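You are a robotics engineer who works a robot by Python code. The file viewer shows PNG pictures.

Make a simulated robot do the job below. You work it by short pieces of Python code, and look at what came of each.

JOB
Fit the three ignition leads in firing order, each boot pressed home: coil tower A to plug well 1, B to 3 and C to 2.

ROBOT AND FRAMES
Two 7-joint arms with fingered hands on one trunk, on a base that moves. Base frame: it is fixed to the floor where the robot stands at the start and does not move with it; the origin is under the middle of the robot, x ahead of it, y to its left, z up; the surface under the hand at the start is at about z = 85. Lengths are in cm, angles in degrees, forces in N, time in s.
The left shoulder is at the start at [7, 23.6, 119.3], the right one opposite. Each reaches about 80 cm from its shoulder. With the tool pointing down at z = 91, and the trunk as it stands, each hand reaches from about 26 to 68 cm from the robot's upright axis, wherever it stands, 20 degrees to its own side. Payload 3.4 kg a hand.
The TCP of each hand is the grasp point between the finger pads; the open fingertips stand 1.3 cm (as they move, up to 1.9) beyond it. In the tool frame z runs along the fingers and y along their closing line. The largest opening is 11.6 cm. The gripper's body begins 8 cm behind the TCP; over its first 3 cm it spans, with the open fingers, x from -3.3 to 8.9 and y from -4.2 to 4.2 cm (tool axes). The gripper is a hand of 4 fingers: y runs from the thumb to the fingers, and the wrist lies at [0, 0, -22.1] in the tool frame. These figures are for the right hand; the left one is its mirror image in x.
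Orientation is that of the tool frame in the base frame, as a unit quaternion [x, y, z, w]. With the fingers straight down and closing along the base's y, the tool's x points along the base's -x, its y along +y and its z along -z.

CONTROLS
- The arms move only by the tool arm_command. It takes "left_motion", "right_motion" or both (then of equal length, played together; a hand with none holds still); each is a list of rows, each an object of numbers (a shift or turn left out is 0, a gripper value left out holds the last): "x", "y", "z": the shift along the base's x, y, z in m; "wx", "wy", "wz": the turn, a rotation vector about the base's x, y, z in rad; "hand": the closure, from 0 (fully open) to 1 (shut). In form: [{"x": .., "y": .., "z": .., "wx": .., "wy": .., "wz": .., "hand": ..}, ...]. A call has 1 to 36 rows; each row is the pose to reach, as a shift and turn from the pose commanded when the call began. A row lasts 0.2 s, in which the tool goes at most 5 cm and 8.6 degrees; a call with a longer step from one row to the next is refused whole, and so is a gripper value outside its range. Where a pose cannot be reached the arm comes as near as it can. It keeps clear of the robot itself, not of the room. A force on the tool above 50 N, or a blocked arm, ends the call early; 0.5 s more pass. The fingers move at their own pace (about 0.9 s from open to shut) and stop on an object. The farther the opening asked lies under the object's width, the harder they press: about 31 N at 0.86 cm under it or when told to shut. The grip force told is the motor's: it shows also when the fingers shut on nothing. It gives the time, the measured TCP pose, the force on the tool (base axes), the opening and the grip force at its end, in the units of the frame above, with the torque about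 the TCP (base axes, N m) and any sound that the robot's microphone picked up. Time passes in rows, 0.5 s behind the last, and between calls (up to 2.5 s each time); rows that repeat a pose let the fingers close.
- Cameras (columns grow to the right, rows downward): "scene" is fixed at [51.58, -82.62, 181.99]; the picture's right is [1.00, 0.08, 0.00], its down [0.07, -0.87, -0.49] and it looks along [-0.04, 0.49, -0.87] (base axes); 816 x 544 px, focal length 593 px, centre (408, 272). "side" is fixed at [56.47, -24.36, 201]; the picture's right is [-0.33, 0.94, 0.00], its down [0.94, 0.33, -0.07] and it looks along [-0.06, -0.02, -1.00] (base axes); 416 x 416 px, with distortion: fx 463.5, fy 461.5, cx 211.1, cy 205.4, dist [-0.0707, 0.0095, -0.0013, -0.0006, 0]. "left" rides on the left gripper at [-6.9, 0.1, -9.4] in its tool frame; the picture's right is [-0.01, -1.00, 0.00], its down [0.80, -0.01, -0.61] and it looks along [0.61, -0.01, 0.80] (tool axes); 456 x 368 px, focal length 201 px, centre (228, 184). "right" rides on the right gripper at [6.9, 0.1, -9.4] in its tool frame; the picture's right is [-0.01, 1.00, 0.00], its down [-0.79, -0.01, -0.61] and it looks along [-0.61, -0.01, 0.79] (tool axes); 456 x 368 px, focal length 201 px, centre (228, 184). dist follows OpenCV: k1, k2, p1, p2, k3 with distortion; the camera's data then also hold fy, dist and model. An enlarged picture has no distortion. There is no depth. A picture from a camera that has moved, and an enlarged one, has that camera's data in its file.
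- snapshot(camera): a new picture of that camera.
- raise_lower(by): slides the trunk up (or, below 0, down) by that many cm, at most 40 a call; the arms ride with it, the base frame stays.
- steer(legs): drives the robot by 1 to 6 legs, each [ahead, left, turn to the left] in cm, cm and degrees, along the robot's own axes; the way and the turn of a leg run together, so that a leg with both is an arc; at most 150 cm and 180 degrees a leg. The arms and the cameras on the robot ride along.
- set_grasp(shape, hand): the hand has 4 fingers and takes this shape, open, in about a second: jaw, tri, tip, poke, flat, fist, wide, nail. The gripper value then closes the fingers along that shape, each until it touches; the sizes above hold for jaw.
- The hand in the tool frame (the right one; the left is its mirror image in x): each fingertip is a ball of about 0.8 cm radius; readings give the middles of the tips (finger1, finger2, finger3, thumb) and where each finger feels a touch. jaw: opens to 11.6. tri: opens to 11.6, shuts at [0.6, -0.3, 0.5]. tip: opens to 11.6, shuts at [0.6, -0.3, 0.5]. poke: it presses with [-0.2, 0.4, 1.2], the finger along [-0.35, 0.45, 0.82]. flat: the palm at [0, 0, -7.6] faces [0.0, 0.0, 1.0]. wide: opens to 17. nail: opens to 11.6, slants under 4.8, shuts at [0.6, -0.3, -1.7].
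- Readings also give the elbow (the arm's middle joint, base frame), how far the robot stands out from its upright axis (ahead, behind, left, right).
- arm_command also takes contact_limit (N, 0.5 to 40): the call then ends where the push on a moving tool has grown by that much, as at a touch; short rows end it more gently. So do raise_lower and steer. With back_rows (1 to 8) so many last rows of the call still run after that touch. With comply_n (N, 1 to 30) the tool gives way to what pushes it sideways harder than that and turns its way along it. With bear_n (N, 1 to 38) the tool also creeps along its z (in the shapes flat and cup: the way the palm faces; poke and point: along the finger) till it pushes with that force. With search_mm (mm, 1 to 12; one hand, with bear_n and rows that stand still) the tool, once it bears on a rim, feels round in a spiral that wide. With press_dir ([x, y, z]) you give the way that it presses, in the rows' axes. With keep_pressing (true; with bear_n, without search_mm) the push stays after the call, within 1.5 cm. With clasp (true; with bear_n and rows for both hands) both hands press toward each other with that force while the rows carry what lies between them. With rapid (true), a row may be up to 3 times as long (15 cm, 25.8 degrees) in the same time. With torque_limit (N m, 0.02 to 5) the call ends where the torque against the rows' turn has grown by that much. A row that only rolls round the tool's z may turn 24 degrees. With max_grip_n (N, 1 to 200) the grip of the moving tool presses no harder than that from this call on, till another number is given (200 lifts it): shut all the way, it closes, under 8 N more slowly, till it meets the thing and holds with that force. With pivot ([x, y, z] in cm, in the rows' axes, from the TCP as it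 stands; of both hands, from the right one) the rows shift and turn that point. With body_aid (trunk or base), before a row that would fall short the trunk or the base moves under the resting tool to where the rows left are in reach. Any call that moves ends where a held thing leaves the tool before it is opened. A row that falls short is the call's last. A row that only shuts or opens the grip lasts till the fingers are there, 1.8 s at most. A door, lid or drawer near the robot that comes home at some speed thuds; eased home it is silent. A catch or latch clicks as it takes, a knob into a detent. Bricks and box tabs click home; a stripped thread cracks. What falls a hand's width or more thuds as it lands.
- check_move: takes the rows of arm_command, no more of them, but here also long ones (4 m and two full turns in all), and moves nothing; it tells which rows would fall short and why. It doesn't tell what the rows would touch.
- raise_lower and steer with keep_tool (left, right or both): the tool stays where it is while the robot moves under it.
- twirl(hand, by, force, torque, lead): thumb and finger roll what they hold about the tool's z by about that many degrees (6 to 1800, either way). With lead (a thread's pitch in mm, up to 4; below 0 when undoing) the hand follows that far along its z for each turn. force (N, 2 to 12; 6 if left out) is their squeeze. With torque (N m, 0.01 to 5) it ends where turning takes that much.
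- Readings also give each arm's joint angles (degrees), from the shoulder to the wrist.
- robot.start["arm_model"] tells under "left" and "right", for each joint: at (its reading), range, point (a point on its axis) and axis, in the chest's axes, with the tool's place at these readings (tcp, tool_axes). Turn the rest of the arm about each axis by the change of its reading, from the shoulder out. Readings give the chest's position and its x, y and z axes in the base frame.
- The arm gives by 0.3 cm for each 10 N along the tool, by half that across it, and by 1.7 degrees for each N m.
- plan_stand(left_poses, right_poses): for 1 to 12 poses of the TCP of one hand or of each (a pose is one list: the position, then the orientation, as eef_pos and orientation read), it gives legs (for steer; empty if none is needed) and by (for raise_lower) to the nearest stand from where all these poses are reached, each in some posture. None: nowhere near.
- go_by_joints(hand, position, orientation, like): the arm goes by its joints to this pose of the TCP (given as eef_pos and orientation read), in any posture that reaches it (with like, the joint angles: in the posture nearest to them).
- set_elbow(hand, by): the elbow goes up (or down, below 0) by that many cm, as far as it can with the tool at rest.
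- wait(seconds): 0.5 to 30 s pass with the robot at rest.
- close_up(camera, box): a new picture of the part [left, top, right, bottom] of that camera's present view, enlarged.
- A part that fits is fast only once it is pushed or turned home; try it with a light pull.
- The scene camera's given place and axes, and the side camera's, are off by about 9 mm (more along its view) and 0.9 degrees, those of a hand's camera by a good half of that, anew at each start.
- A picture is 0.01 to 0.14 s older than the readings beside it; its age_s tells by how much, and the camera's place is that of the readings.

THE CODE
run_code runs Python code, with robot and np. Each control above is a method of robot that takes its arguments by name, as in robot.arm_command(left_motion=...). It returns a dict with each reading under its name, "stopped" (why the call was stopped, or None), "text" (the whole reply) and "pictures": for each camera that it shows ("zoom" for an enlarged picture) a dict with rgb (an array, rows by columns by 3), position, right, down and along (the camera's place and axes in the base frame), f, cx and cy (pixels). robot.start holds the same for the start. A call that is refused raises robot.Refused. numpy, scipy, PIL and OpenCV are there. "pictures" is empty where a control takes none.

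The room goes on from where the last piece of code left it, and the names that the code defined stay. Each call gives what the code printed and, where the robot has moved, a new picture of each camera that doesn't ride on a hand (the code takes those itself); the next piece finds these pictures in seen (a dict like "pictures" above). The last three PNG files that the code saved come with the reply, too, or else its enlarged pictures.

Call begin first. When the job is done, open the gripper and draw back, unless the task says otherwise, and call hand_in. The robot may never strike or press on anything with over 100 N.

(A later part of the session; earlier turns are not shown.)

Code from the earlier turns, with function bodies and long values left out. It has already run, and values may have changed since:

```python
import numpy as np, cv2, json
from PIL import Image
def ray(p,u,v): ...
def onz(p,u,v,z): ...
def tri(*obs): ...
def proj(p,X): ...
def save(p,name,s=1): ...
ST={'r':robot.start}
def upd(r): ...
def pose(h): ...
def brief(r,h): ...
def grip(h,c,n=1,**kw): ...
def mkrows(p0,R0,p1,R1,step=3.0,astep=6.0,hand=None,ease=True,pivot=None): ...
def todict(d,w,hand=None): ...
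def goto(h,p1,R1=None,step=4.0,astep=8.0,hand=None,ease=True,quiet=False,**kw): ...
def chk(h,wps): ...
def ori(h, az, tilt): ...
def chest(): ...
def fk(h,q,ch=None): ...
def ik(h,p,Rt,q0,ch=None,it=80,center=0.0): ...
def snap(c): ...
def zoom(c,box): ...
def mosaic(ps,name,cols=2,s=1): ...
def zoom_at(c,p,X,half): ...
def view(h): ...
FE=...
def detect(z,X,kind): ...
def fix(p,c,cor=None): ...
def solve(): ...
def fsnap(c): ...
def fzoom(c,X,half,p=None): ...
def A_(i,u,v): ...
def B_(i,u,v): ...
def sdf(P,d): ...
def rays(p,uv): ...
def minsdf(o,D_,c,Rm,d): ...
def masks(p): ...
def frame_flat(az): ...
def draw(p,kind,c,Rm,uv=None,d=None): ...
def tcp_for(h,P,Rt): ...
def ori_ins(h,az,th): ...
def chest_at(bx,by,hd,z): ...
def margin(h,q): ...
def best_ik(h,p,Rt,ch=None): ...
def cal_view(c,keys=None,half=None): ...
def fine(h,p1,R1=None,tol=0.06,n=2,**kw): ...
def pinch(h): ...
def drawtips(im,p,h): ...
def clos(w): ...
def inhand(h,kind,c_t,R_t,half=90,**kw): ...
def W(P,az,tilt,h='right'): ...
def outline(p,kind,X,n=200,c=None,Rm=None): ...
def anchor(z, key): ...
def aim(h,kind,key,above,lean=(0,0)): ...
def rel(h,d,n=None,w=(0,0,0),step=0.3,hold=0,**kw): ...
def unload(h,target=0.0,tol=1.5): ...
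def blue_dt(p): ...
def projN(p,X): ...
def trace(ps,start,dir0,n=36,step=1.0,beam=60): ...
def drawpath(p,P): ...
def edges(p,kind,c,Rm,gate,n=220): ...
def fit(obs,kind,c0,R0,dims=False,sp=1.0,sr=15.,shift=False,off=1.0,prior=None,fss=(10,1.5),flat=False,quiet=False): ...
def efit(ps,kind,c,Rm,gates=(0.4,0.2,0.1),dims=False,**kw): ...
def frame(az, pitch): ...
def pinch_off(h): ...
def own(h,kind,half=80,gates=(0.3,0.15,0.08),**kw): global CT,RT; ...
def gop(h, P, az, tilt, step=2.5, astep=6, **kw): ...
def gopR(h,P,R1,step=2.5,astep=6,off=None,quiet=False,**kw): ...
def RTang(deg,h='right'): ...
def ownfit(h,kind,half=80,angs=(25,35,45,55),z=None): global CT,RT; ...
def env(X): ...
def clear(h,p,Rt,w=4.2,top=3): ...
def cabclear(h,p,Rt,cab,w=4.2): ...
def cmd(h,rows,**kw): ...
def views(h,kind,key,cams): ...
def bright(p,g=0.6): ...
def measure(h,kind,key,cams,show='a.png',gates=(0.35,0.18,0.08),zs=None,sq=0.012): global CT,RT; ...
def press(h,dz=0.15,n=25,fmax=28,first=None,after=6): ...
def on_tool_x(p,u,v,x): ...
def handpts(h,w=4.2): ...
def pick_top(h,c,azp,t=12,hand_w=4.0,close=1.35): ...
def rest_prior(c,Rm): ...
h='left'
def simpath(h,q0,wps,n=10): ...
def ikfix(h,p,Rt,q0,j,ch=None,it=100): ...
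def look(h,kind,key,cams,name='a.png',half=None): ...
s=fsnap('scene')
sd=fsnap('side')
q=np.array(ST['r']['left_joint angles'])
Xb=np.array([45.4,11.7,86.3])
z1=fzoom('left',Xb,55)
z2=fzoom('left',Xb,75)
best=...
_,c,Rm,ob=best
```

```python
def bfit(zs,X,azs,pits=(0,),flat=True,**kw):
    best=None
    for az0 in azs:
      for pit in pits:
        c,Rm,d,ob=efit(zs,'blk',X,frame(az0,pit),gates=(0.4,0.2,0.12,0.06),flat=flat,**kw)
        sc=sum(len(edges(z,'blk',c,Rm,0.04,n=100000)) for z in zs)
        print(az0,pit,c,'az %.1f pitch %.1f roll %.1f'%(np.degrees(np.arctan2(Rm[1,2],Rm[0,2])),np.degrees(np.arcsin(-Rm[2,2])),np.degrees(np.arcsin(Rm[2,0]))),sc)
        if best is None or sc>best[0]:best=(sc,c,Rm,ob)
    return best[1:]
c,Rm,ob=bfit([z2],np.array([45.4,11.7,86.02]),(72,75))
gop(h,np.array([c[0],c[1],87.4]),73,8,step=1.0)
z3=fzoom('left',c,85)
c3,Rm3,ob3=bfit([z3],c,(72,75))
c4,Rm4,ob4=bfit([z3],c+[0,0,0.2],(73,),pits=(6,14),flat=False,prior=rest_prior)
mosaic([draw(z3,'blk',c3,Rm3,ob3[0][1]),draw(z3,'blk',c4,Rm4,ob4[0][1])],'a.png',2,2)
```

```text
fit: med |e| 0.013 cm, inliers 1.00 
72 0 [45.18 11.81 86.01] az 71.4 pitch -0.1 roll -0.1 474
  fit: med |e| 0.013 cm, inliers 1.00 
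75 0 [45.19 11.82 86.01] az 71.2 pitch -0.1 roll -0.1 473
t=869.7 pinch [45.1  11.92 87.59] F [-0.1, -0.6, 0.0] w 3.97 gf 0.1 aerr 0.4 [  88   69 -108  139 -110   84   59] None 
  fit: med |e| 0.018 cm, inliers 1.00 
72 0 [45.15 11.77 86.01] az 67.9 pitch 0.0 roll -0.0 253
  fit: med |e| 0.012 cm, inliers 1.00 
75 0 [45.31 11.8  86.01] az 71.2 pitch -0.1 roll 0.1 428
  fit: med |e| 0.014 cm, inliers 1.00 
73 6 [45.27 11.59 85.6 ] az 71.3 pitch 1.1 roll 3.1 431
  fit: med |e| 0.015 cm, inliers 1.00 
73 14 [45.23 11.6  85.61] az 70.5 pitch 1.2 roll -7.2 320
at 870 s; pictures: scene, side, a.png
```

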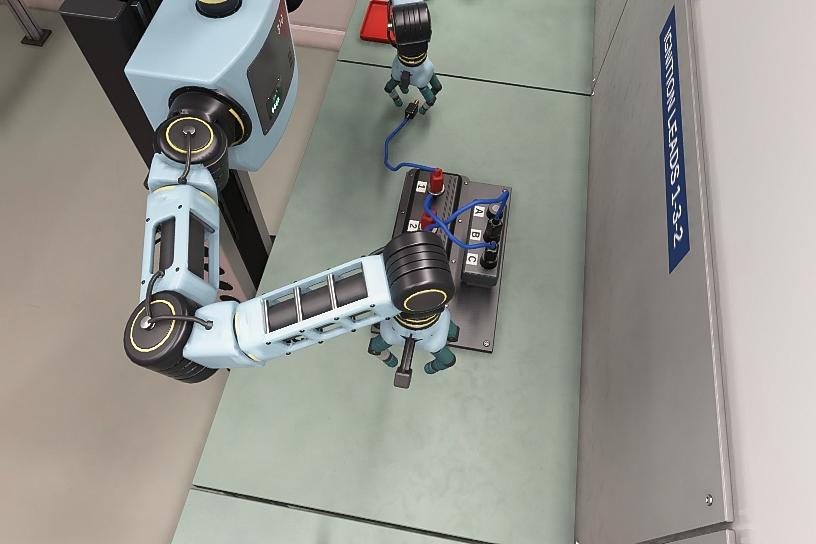

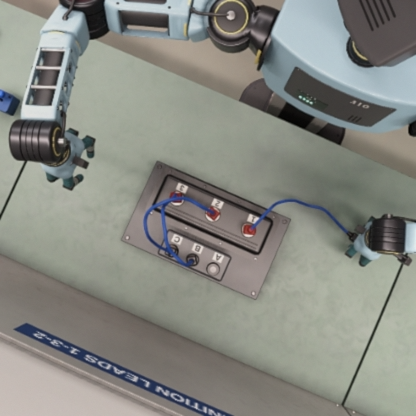

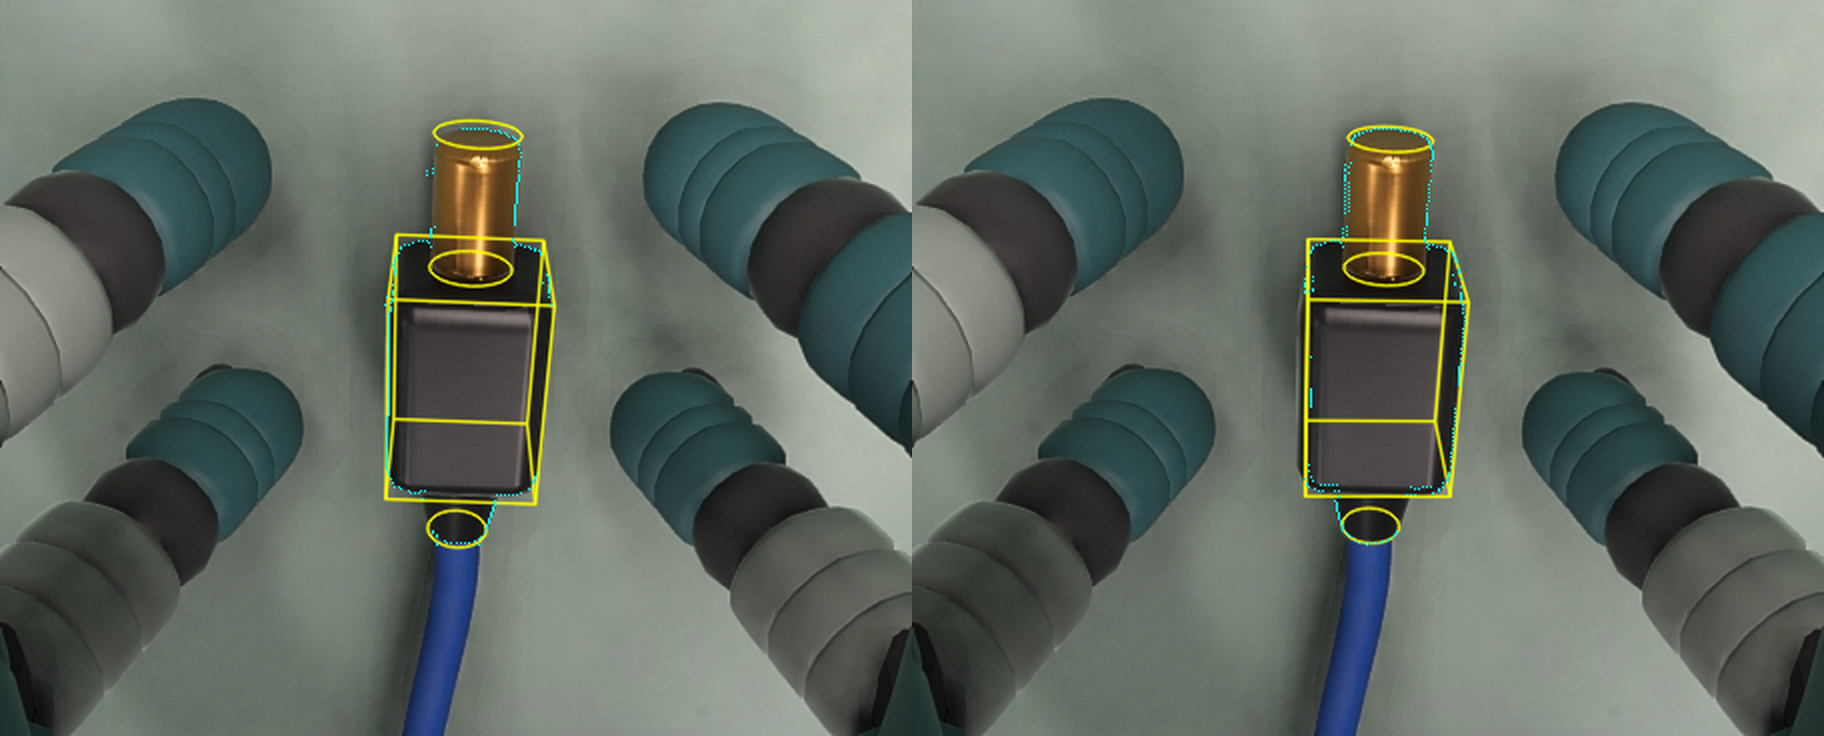

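```python
P=np.array([45.28,11.72,86.08])
gop(h,P,71.3,8,step=0.5,contact_limit=4)
e=P-pinch(h);print(e)
if np.linalg.norm(e)>0.15: rel(h,e*0.7,n=2,hold=1,contact_limit=4)
z4=fzoom('left',P,85)
r=cmd(h,[{'hand':clos(w)} for w in (3.2,2.5,2.0,1.6,1.35,1.35,1.35)]);brief(r,h);print(r.get(h+'_touch'),r[h+'_fingertips'])
mosaic([z4,fzoom('left',P,85)],'a.png',2,2)
```

```text
t=871.2 pinch [45.38 11.57 86.07] F [-0.5, 0.1, 1.6] w 3.97 gf 0.1 aerr 0.4 [  86   68 -110  138 -114   83   59] None 
[-0.1   0.15  0.01]
t=872.1 left pos [45.79 13.49 86.68] q [-0.58, 0.811, 0.041, 0.061] F [0.6, -1.0, 0.6] T [-0.03, -0.03, 0.06] w 3.99 gf 0.0 stop: None
t=873.6 left pos [45.76 13.53 86.68] q [-0.58, 0.811, 0.042, 0.061] F [-0.4, 1.4, 1.1] T [0.0, -0.02, 0.0] w 1.89 gf 18.1 stop: stopped in row 4 (left hand): the held thing left the tool; the commanded pose is now the measured one
[[-1.63, 0.09, 0.57], [1.97, 1.03, 0.3], [1.78, -1.19, 0.4], [-1.57, -0.39, 0.28]] [[-1.97, 0.43, -0.04], [1.93, 1.47, 0.24], [1.94, -1.71, 0.35], [-1.9, -0.83, 0.02]]
at 874 s; pictures: scene, side, a.png
```

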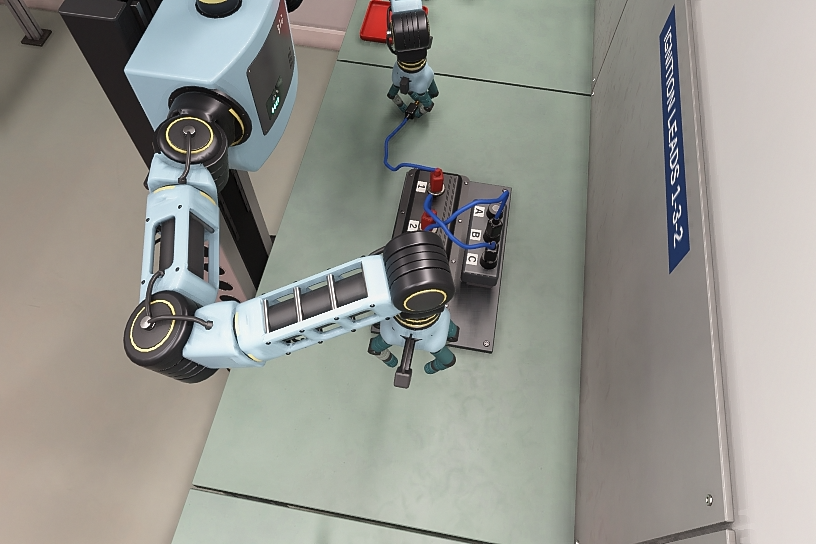

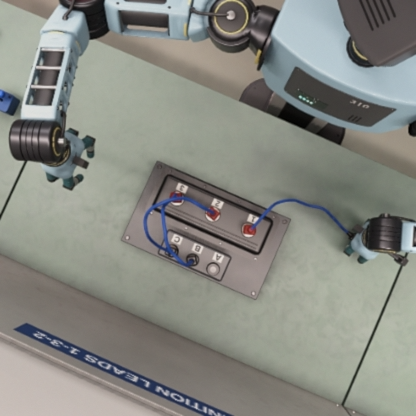

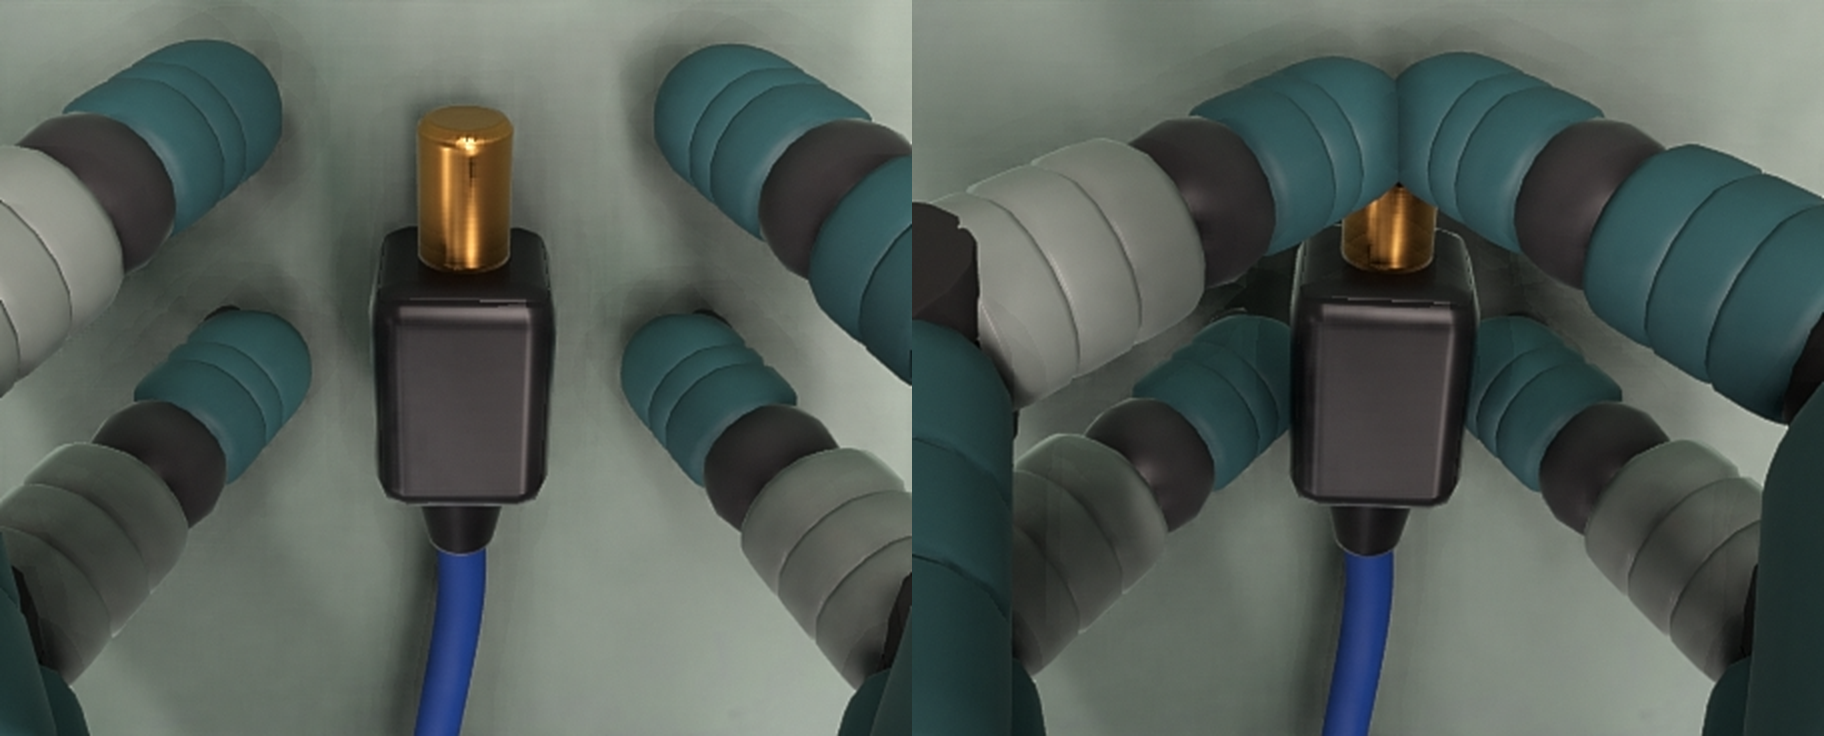

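```python
r=cmd(h,[{'hand':clos(1.35)}]*3);brief(r,h);print(r.get(h+'_touch'))
r=gop(h,P+[0,0,1.3],71.3,8,step=0.4)
S=np.array([59,11,86.1])
if not r['stopped']:
    r=gop(h,S+[0,0,1.3],30,10,step=1.2,astep=4,contact_limit=5)
mosaic([fzoom('left',pinch(h),85),fzoom('side',np.array([52,0,88.]),80)],'a.png',2,2)
```

```text
t=874.9 left pos [45.76 13.54 86.71] q [-0.58, 0.811, 0.042, 0.061] F [-0.5, 0.9, 2.3] T [0.03, -0.03, 0.02] w 1.81 gf 18.3 stop: None
[[-1.46, 0.15, 0.64], [1.95, 1.01, 0.29], [1.86, -1.2, 0.31], [-1.59, -0.48, 0.44]]
t=876.7 pinch [45.37 11.69 87.36] F [-0.4, 0.3, -0.8] w 1.82 gf 17.0 aerr 0.5 [  87   69 -108  139 -112   84   58] None 
t=883.7 pinch [58.93 10.99 87.47] F [-0.4, -0.4, 0.8] w 1.81 gf 16.9 aerr 0.5 [  89   54 -105  110 -106   76    3] None
at 884 s; pictures: scene, side, a.png
```

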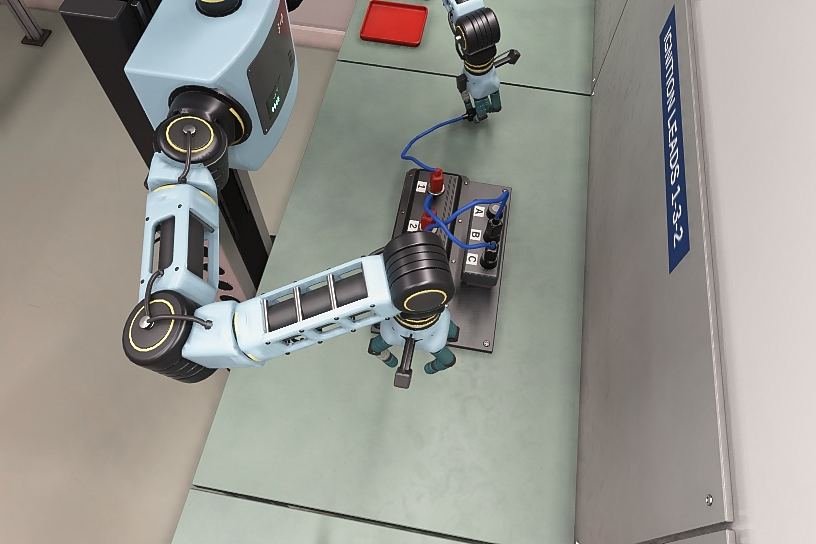

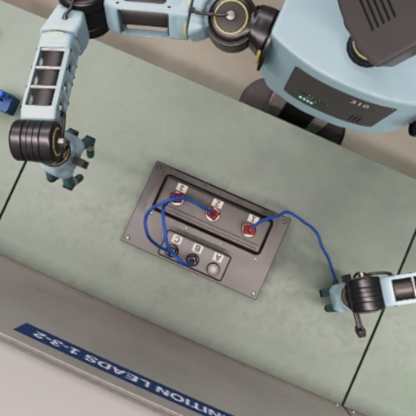

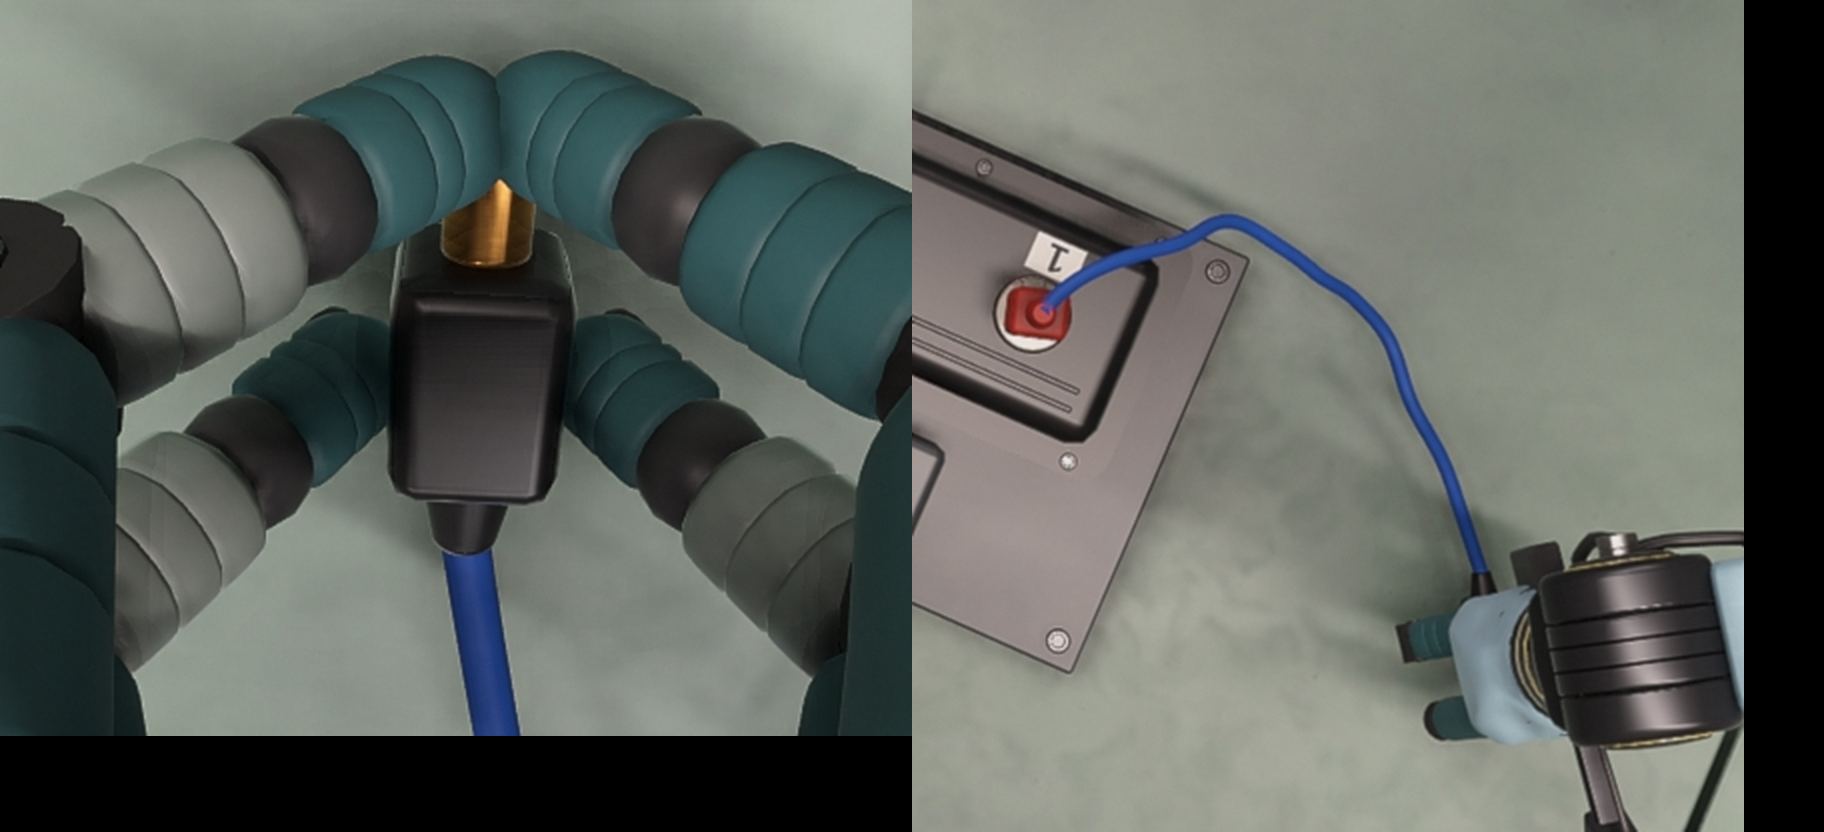

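```python
gop(h,S+[0,0,0.05],30,10,step=0.3,contact_limit=3)
ims=[]
for t in (18,27,36):
    r=gop(h,S,30,t,astep=3)
    print('    ',r.get('left_touch'),r['left_elbow'])
    f=np.array(r['left_force'])
    if np.linalg.norm(f)>11:break
mosaic([fzoom('left',pinch(h),85),fzoom('scene',np.array([54,5,90.]),90)],'a.png',2,1.2)
```

```text
t=885.7 pinch [59.14 10.91 86.07] F [-1.0, 0.6, -0.7] w 1.81 gf 16.1 aerr 0.3 [  87   54 -106  110 -108   74    4] None 
t=887.2 pinch [58.93 11.   86.17] F [0.0, 0.7, 0.1] w 1.81 gf 16.4 aerr 0.2 [  88   54 -108  116 -118   76   12] None 
     [[-1.56, 0.07, 0.52], [1.92, 1.01, 0.32], [1.74, -1.2, 0.3], None] [40.47, 34.29, 117.72]
t=889.1 pinch [59.05 10.92 86.27] F [-1.4, 0.1, 2.4] w 1.82 gf 16.3 aerr 0.4 [  87   53 -110  120 -130   80   20] stopped in row 5 (left hand): the held thing left the tool; the commanded pose is now the measured one 
     [None, [1.9, 1.05, 0.24], [1.74, -1.02, 0.25], None] [40.66, 33.47, 117.55]
t=890.6 pinch [59.02 10.95 86.23] F [0.3, -0.3, 5.3] w 1.84 gf 16.8 aerr 0.1 [  86   50 -113  124 -141   86   28] None 
     [None, [1.93, 1.1, 0.24], [1.79, -1.09, 0.37], None] [41.33, 33.0, 116.94]
at 891 s; pictures: scene, side, a.png
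```

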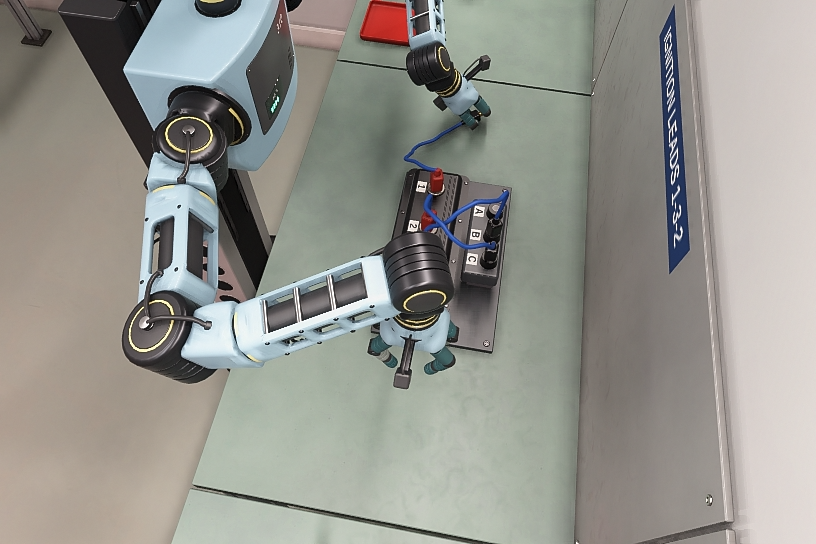

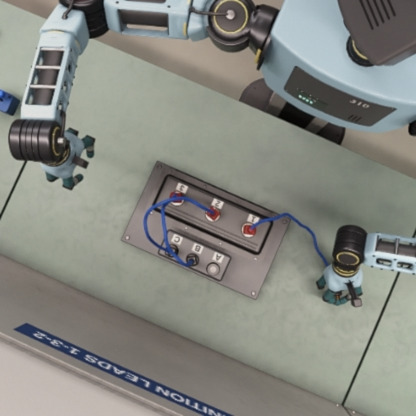

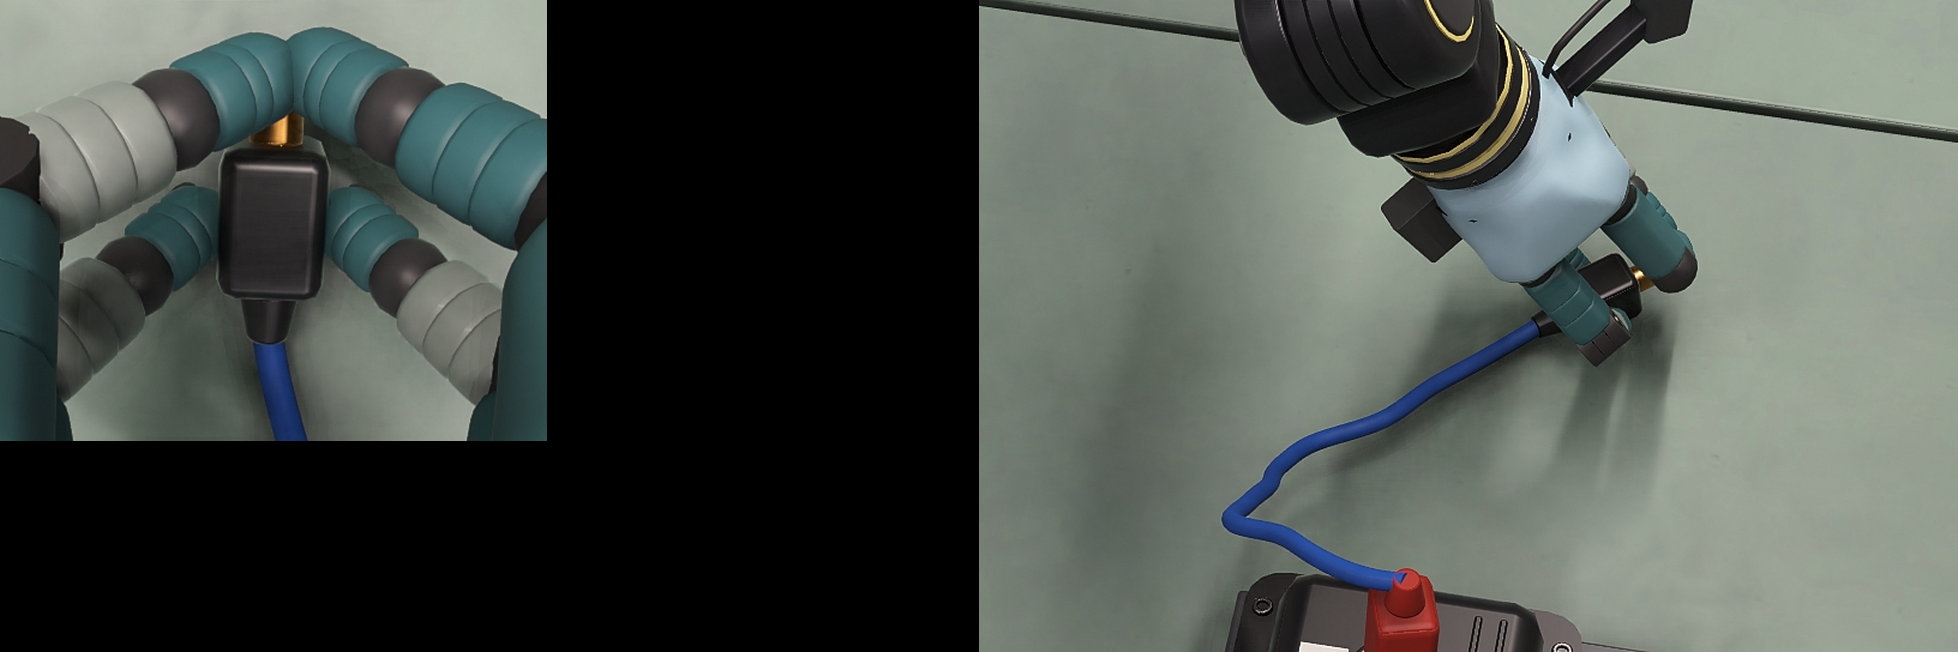

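```python
print(chk(h,[W(S,30,t,'left') for t in (45,54,62)])['text'])
for t in (45,54,62):
    r=gop(h,S,30,t,astep=3)
    print('    ',r.get('left_touch'),r['left_elbow'])
    f=np.array(r['left_force'])
    if np.linalg.norm(f)>11 or r['left_joint angles'][4]<-162:break
mosaic([fzoom('left',pinch(h),85),fzoom('scene',np.array([54,5,90.]),90)],'a.png',2,1.2)
```

```text
every row is in reach
left fingertips at the last pose, as now bent (base frame): [[60.0, 12.0, 89.5], [58.1, 12.5, 85.9], [59.7, 9.7, 85.9], [60.7, 11.2, 89.4]]
t=891.9 pinch [58.93 11.07 86.21] F [1.2, -1.5, 8.2] w 1.84 gf 17.1 aerr 0.4 [  84   47 -116  125 -151   92   35] None 
     [None, [1.83, 0.93, 0.28], [1.74, -1.26, 0.31], None] [42.2, 31.63, 115.92]
t=893.3 pinch [58.95 11.16 86.01] F [-0.3, 1.2, 8.2] w 1.84 gf 17.0 aerr 0.4 [  81   42 -120  124 -160  100   40] None 
     [None, [1.91, 1.07, 0.28], [1.8, -1.11, 0.31], None] [43.25, 29.62, 114.52]
t=894.7 pinch [59.01 10.89 86.04] F [-0.5, 4.0, 9.0] w 1.78 gf 16.2 aerr 0.3 [  84   35 -128  123 -163  106   48] None 
     [None, [1.97, 1.08, 0.31], [1.84, -1.09, 0.41], None] [45.1, 26.83, 114.95]
at 895 s; pictures: scene, side, a.png
```

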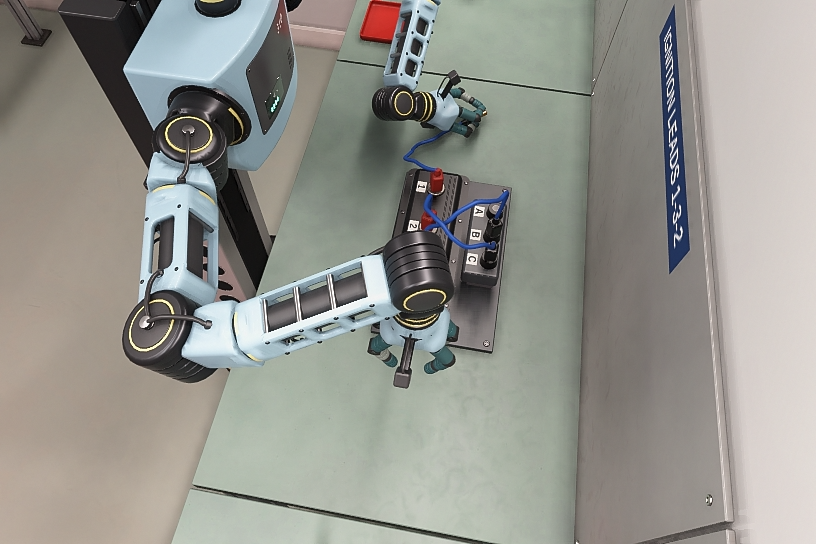

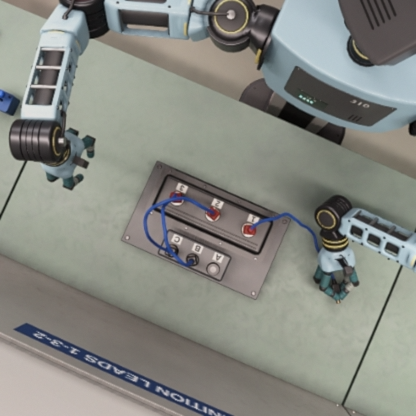

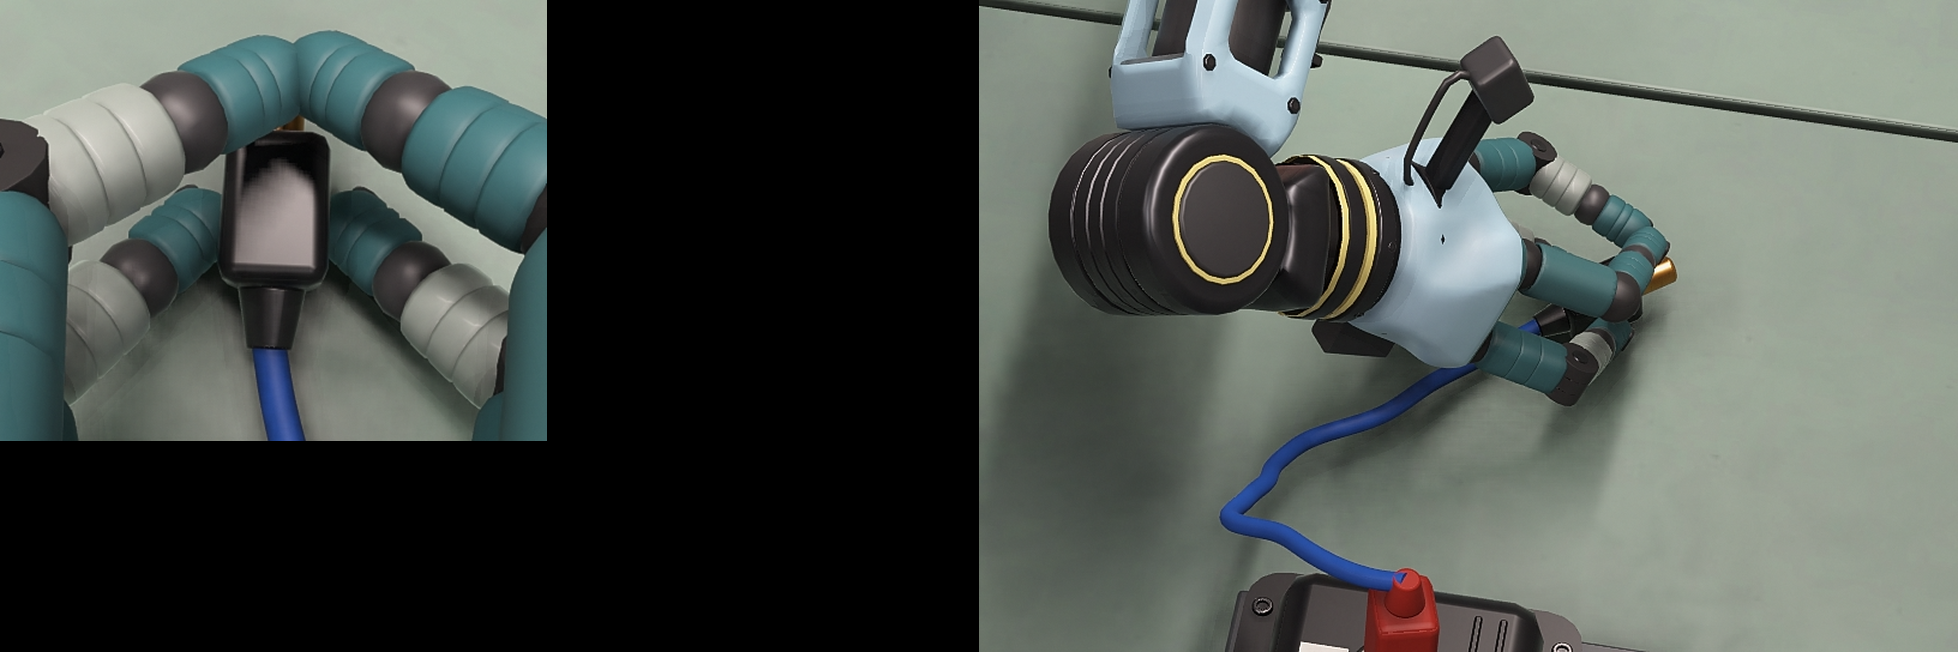

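```python
r=cmd(h,[{'hand':clos(0.95)}]*3);brief(r,h);print(r.get('left_touch'),r['left_fingertips'])
gop(h,S+[0,0,2.5],30,60,step=0.6)
gop(h,S+[0,-1,7],32,45,step=1.2,astep=4)
im=ownfit(h,'blk',angs=(28,34,40))
mosaic([im,fzoom('scene',pinch(h),68)],'a.png',2,1.2)
```

```text
t=900.3 left pos [59.48 11.18 87.9 ] q [-0.221, 0.828, 0.134, 0.497] F [-0.7, 3.4, 8.3] T [0.03, 0.15, -0.01] w 1.83 gf 30.7 stop: None
[None, [1.92, 1.2, 0.25], [1.85, -1.02, 0.36], None] [[-1.87, 0.16, -0.15], [1.84, 1.59, 0.29], [1.85, -1.54, 0.26], [-1.8, -0.68, 0.06]]
t=902.2 pinch [58.95 10.97 88.46] F [0.2, -0.2, 0.9] w 1.83 gf 31.4 aerr 0.5 [  89   37 -128  126 -159  104   47] None 
t=904.0 pinch [59.22 10.02 93.07] F [0.3, 0.9, -0.8] w 1.83 gf 30.9 aerr 0.4 [  97   45 -116  129 -138   96   36] None 
  fit: med |e| 0.012 cm, inliers 1.00 
28 score 257 CT [1.8  0.04 0.43] angle 48.2
  fit: med |e| 0.011 cm, inliers 1.00 
34 score 256 CT [1.79 0.04 0.42] angle 48.6
  fit: med |e| 0.012 cm, inliers 1.00 
40 score 257 CT [1.8  0.04 0.42] angle 48.3
at 906 s; pictures: scene, side, a.png
```

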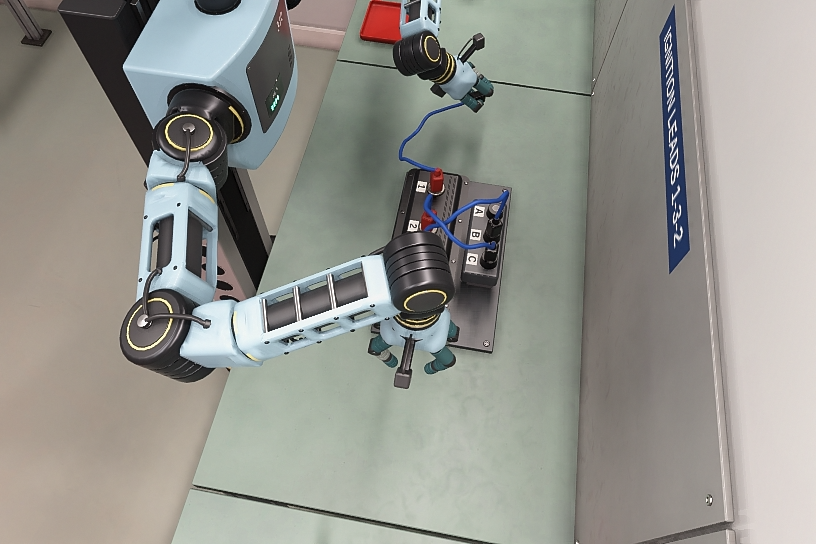

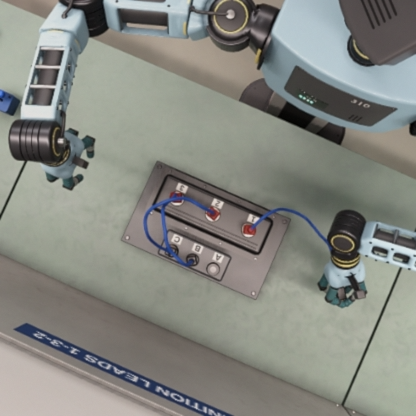

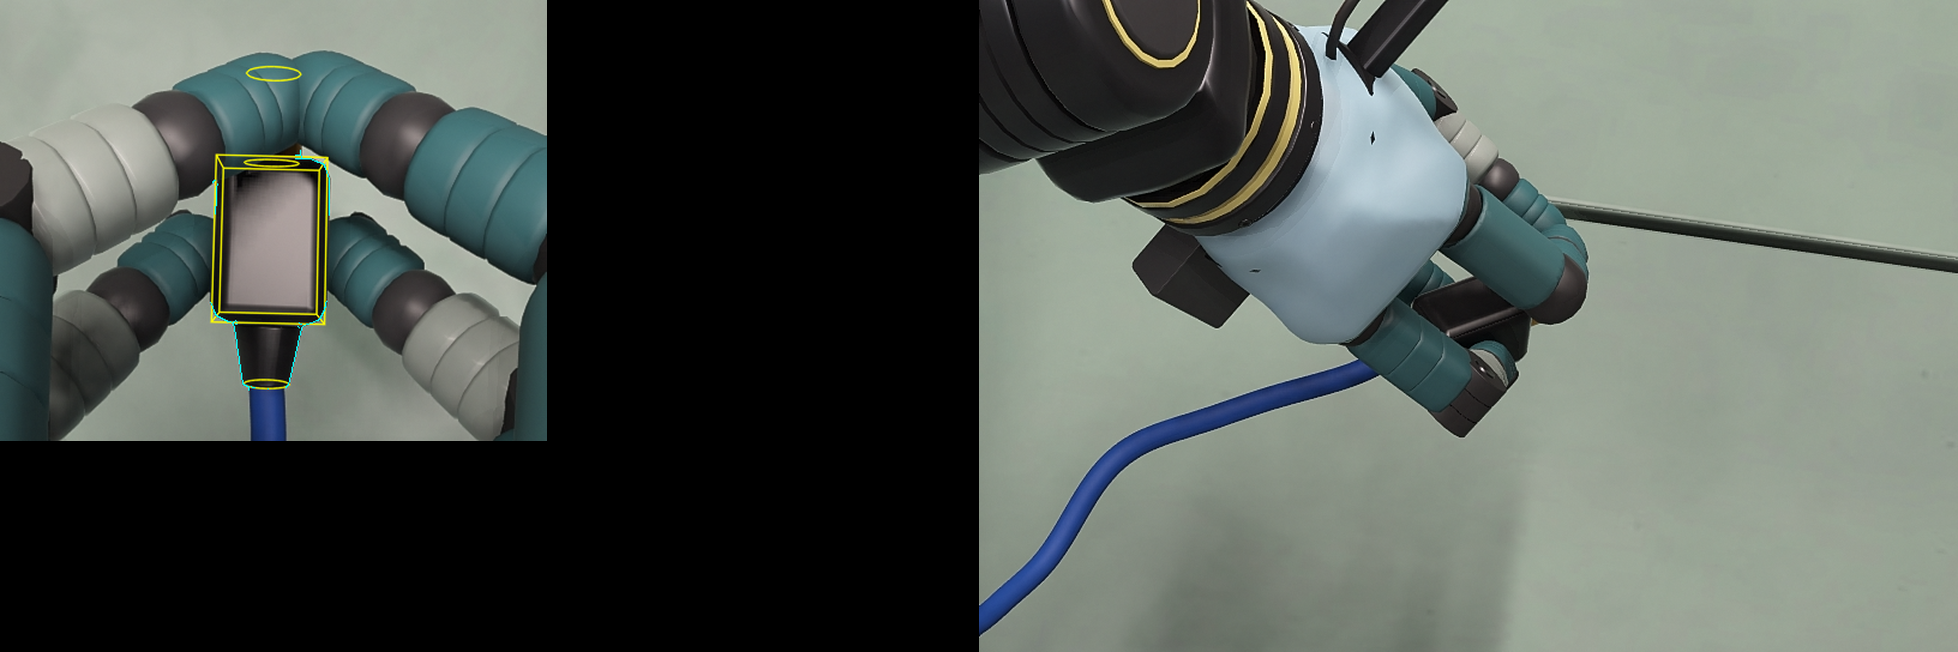

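```python
gop(h,np.array([59,5,99.]),25,10,step=1.5,astep=4)
gop(h,np.array([58,1,102.]),20,-20,step=1.5,astep=4)
zo=fzoom('left',pinch(h),80);zs_=fzoom('scene',pinch(h),68)
pp,Rr=pose(h)
for a in (32,48):
    c0=pp+Rr.apply([1.8,0.04,0.45]);R0=Rr.as_matrix()@RTang(a,h)
    pr=lambda c,Rm:np.array([(Rm[:,0]@Rr.apply([1,0,0]))/0.01,(Rm[:,0]@Rr.apply([0,0,1]))/0.01])
    c,Rm,d,ob=efit([zo,zs_],'blk',c0,R0,gates=(0.3,0.15,0.08),sp=0.15,sr=10,prior=pr,shift=True)
    rt=Rr.inv().as_matrix()@Rm;print(a,Rr.inv().apply(c-pp),np.degrees(np.arccos(rt[2,2])))
im=draw(bright(zs_),'blk',c,Rm,ob[1][1]);H,W_=im.shape[:2]
mosaic([np.array(Image.fromarray(im[H//4:3*H//4,W_//4:3*W_//4]).resize((W_,H))),np.array(Image.fromarray(zs_['rgb'][H//4:3*H//4,W_//4:3*W_//4].astype(np.uint8)).resize((W_,H),Image.LANCZOS))],'a.png',2,1.2)
```

```text
t=911.4 pinch [58.86  5.06 99.  ] F [0.4, -0.3, -1.2] w 1.83 gf 31.5 aerr 0.3 [100  47 -98 111 -94  88   3] None 
t=914.2 pinch [ 58.01   0.98 102.05] F [0.2, 0.4, 0.1] w 1.83 gf 31.0 aerr 0.3 [ 94  35 -91  82 -68  98 -16] None 
  fit: med |e| 0.019 cm, inliers 0.99 [ 0.    0.   -0.08 -0.04]
32 [1.76 0.14 0.69] 45.81924540904428
  fit: med |e| 0.021 cm, inliers 1.00 [ 0.    0.   -0.06 -0.01]
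48 [1.74 0.15 0.67] 46.2052500936022
at 915 s; pictures: scene, side, a.png
```

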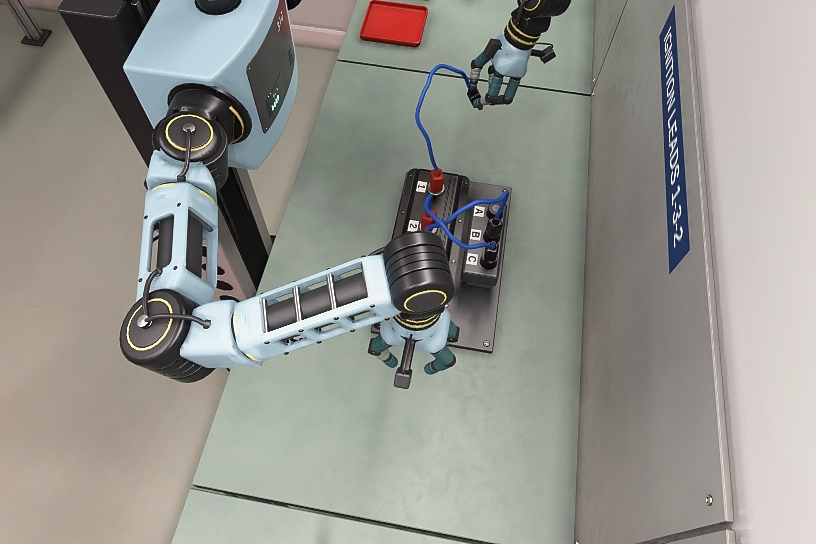

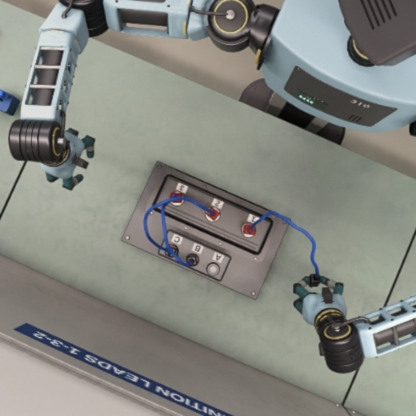

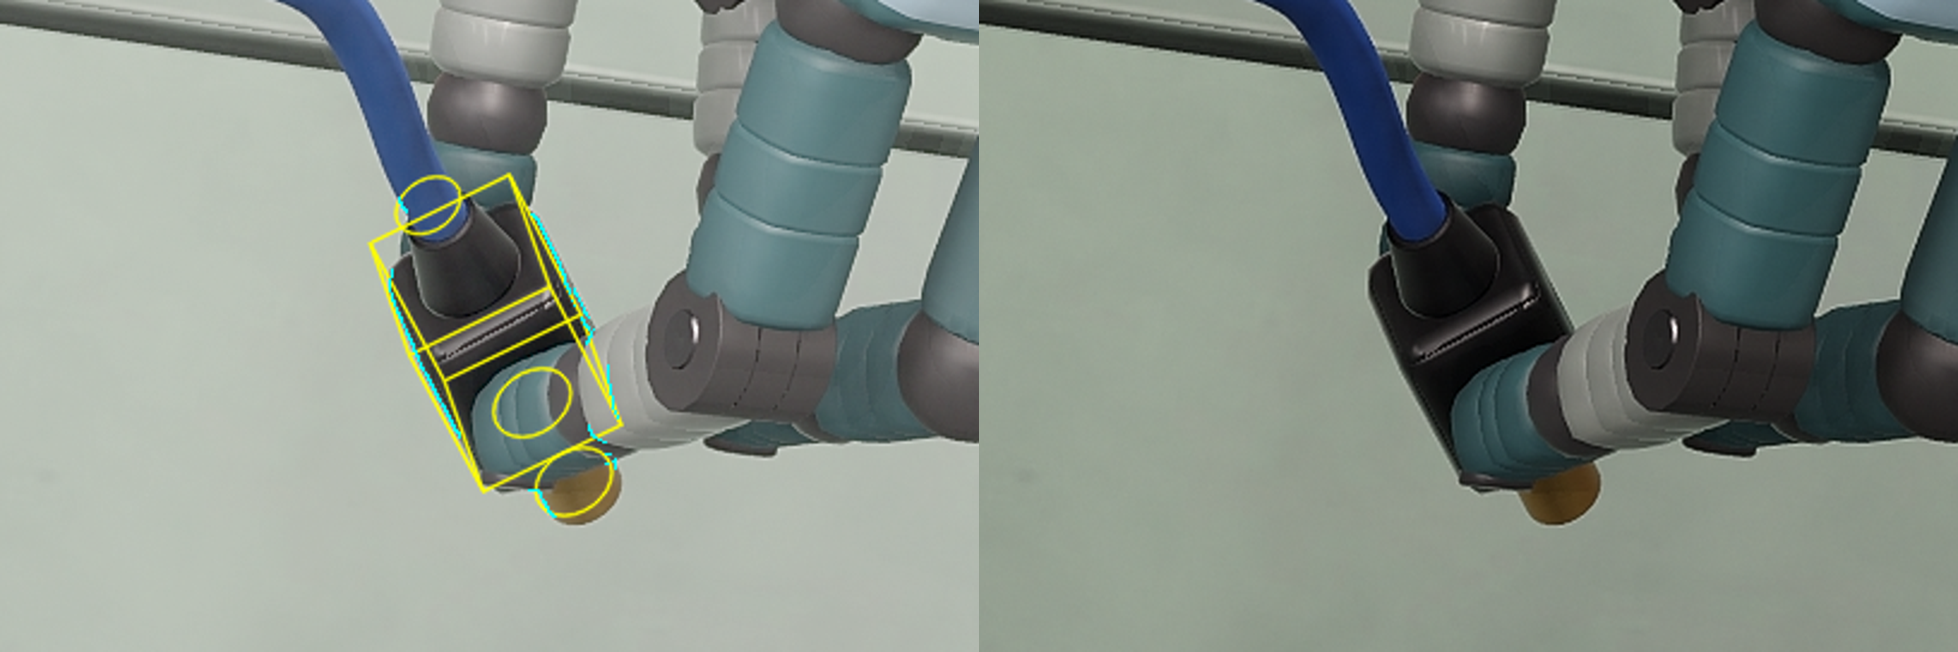

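```python
gop(h,np.array([59,7,97.]),28,15,step=1.5,astep=4)
gop(h,S+[0,0,2],32,43,step=1.5,astep=4)
r=gop(h,S+[0,0,-0.15],32,44,step=0.25,contact_limit=3)
print(r['left_elbow'],r.get('left_touch'))
mosaic([fzoom('left',pinch(h),85),fzoom('scene',pinch(h),68)],'a.png',2,1.2)
```

```text
t=920.0 pinch [59.07  7.01 97.04] F [-0.6, 0.3, -0.4] w 1.83 gf 31.2 aerr 0.3 [ 100   50 -101  116 -101   86    8] None 
t=922.8 pinch [58.93 10.92 88.01] F [-1.0, -1.2, -0.2] w 1.83 gf 31.1 aerr 0.1 [  93   45 -120  126 -142   91   38] None 
t=925.9 pinch [59.09 11.01 85.87] F [0.1, 1.0, -0.3] w 1.83 gf 31.2 aerr 0.3 [  90   43 -122  124 -146   90   40] None 
[43.28, 30.35, 117.81] [None, [2.01, 1.14, 0.27], [1.89, -1.0, 0.27], None]
at 926 s; pictures: scene, side, a.png
```

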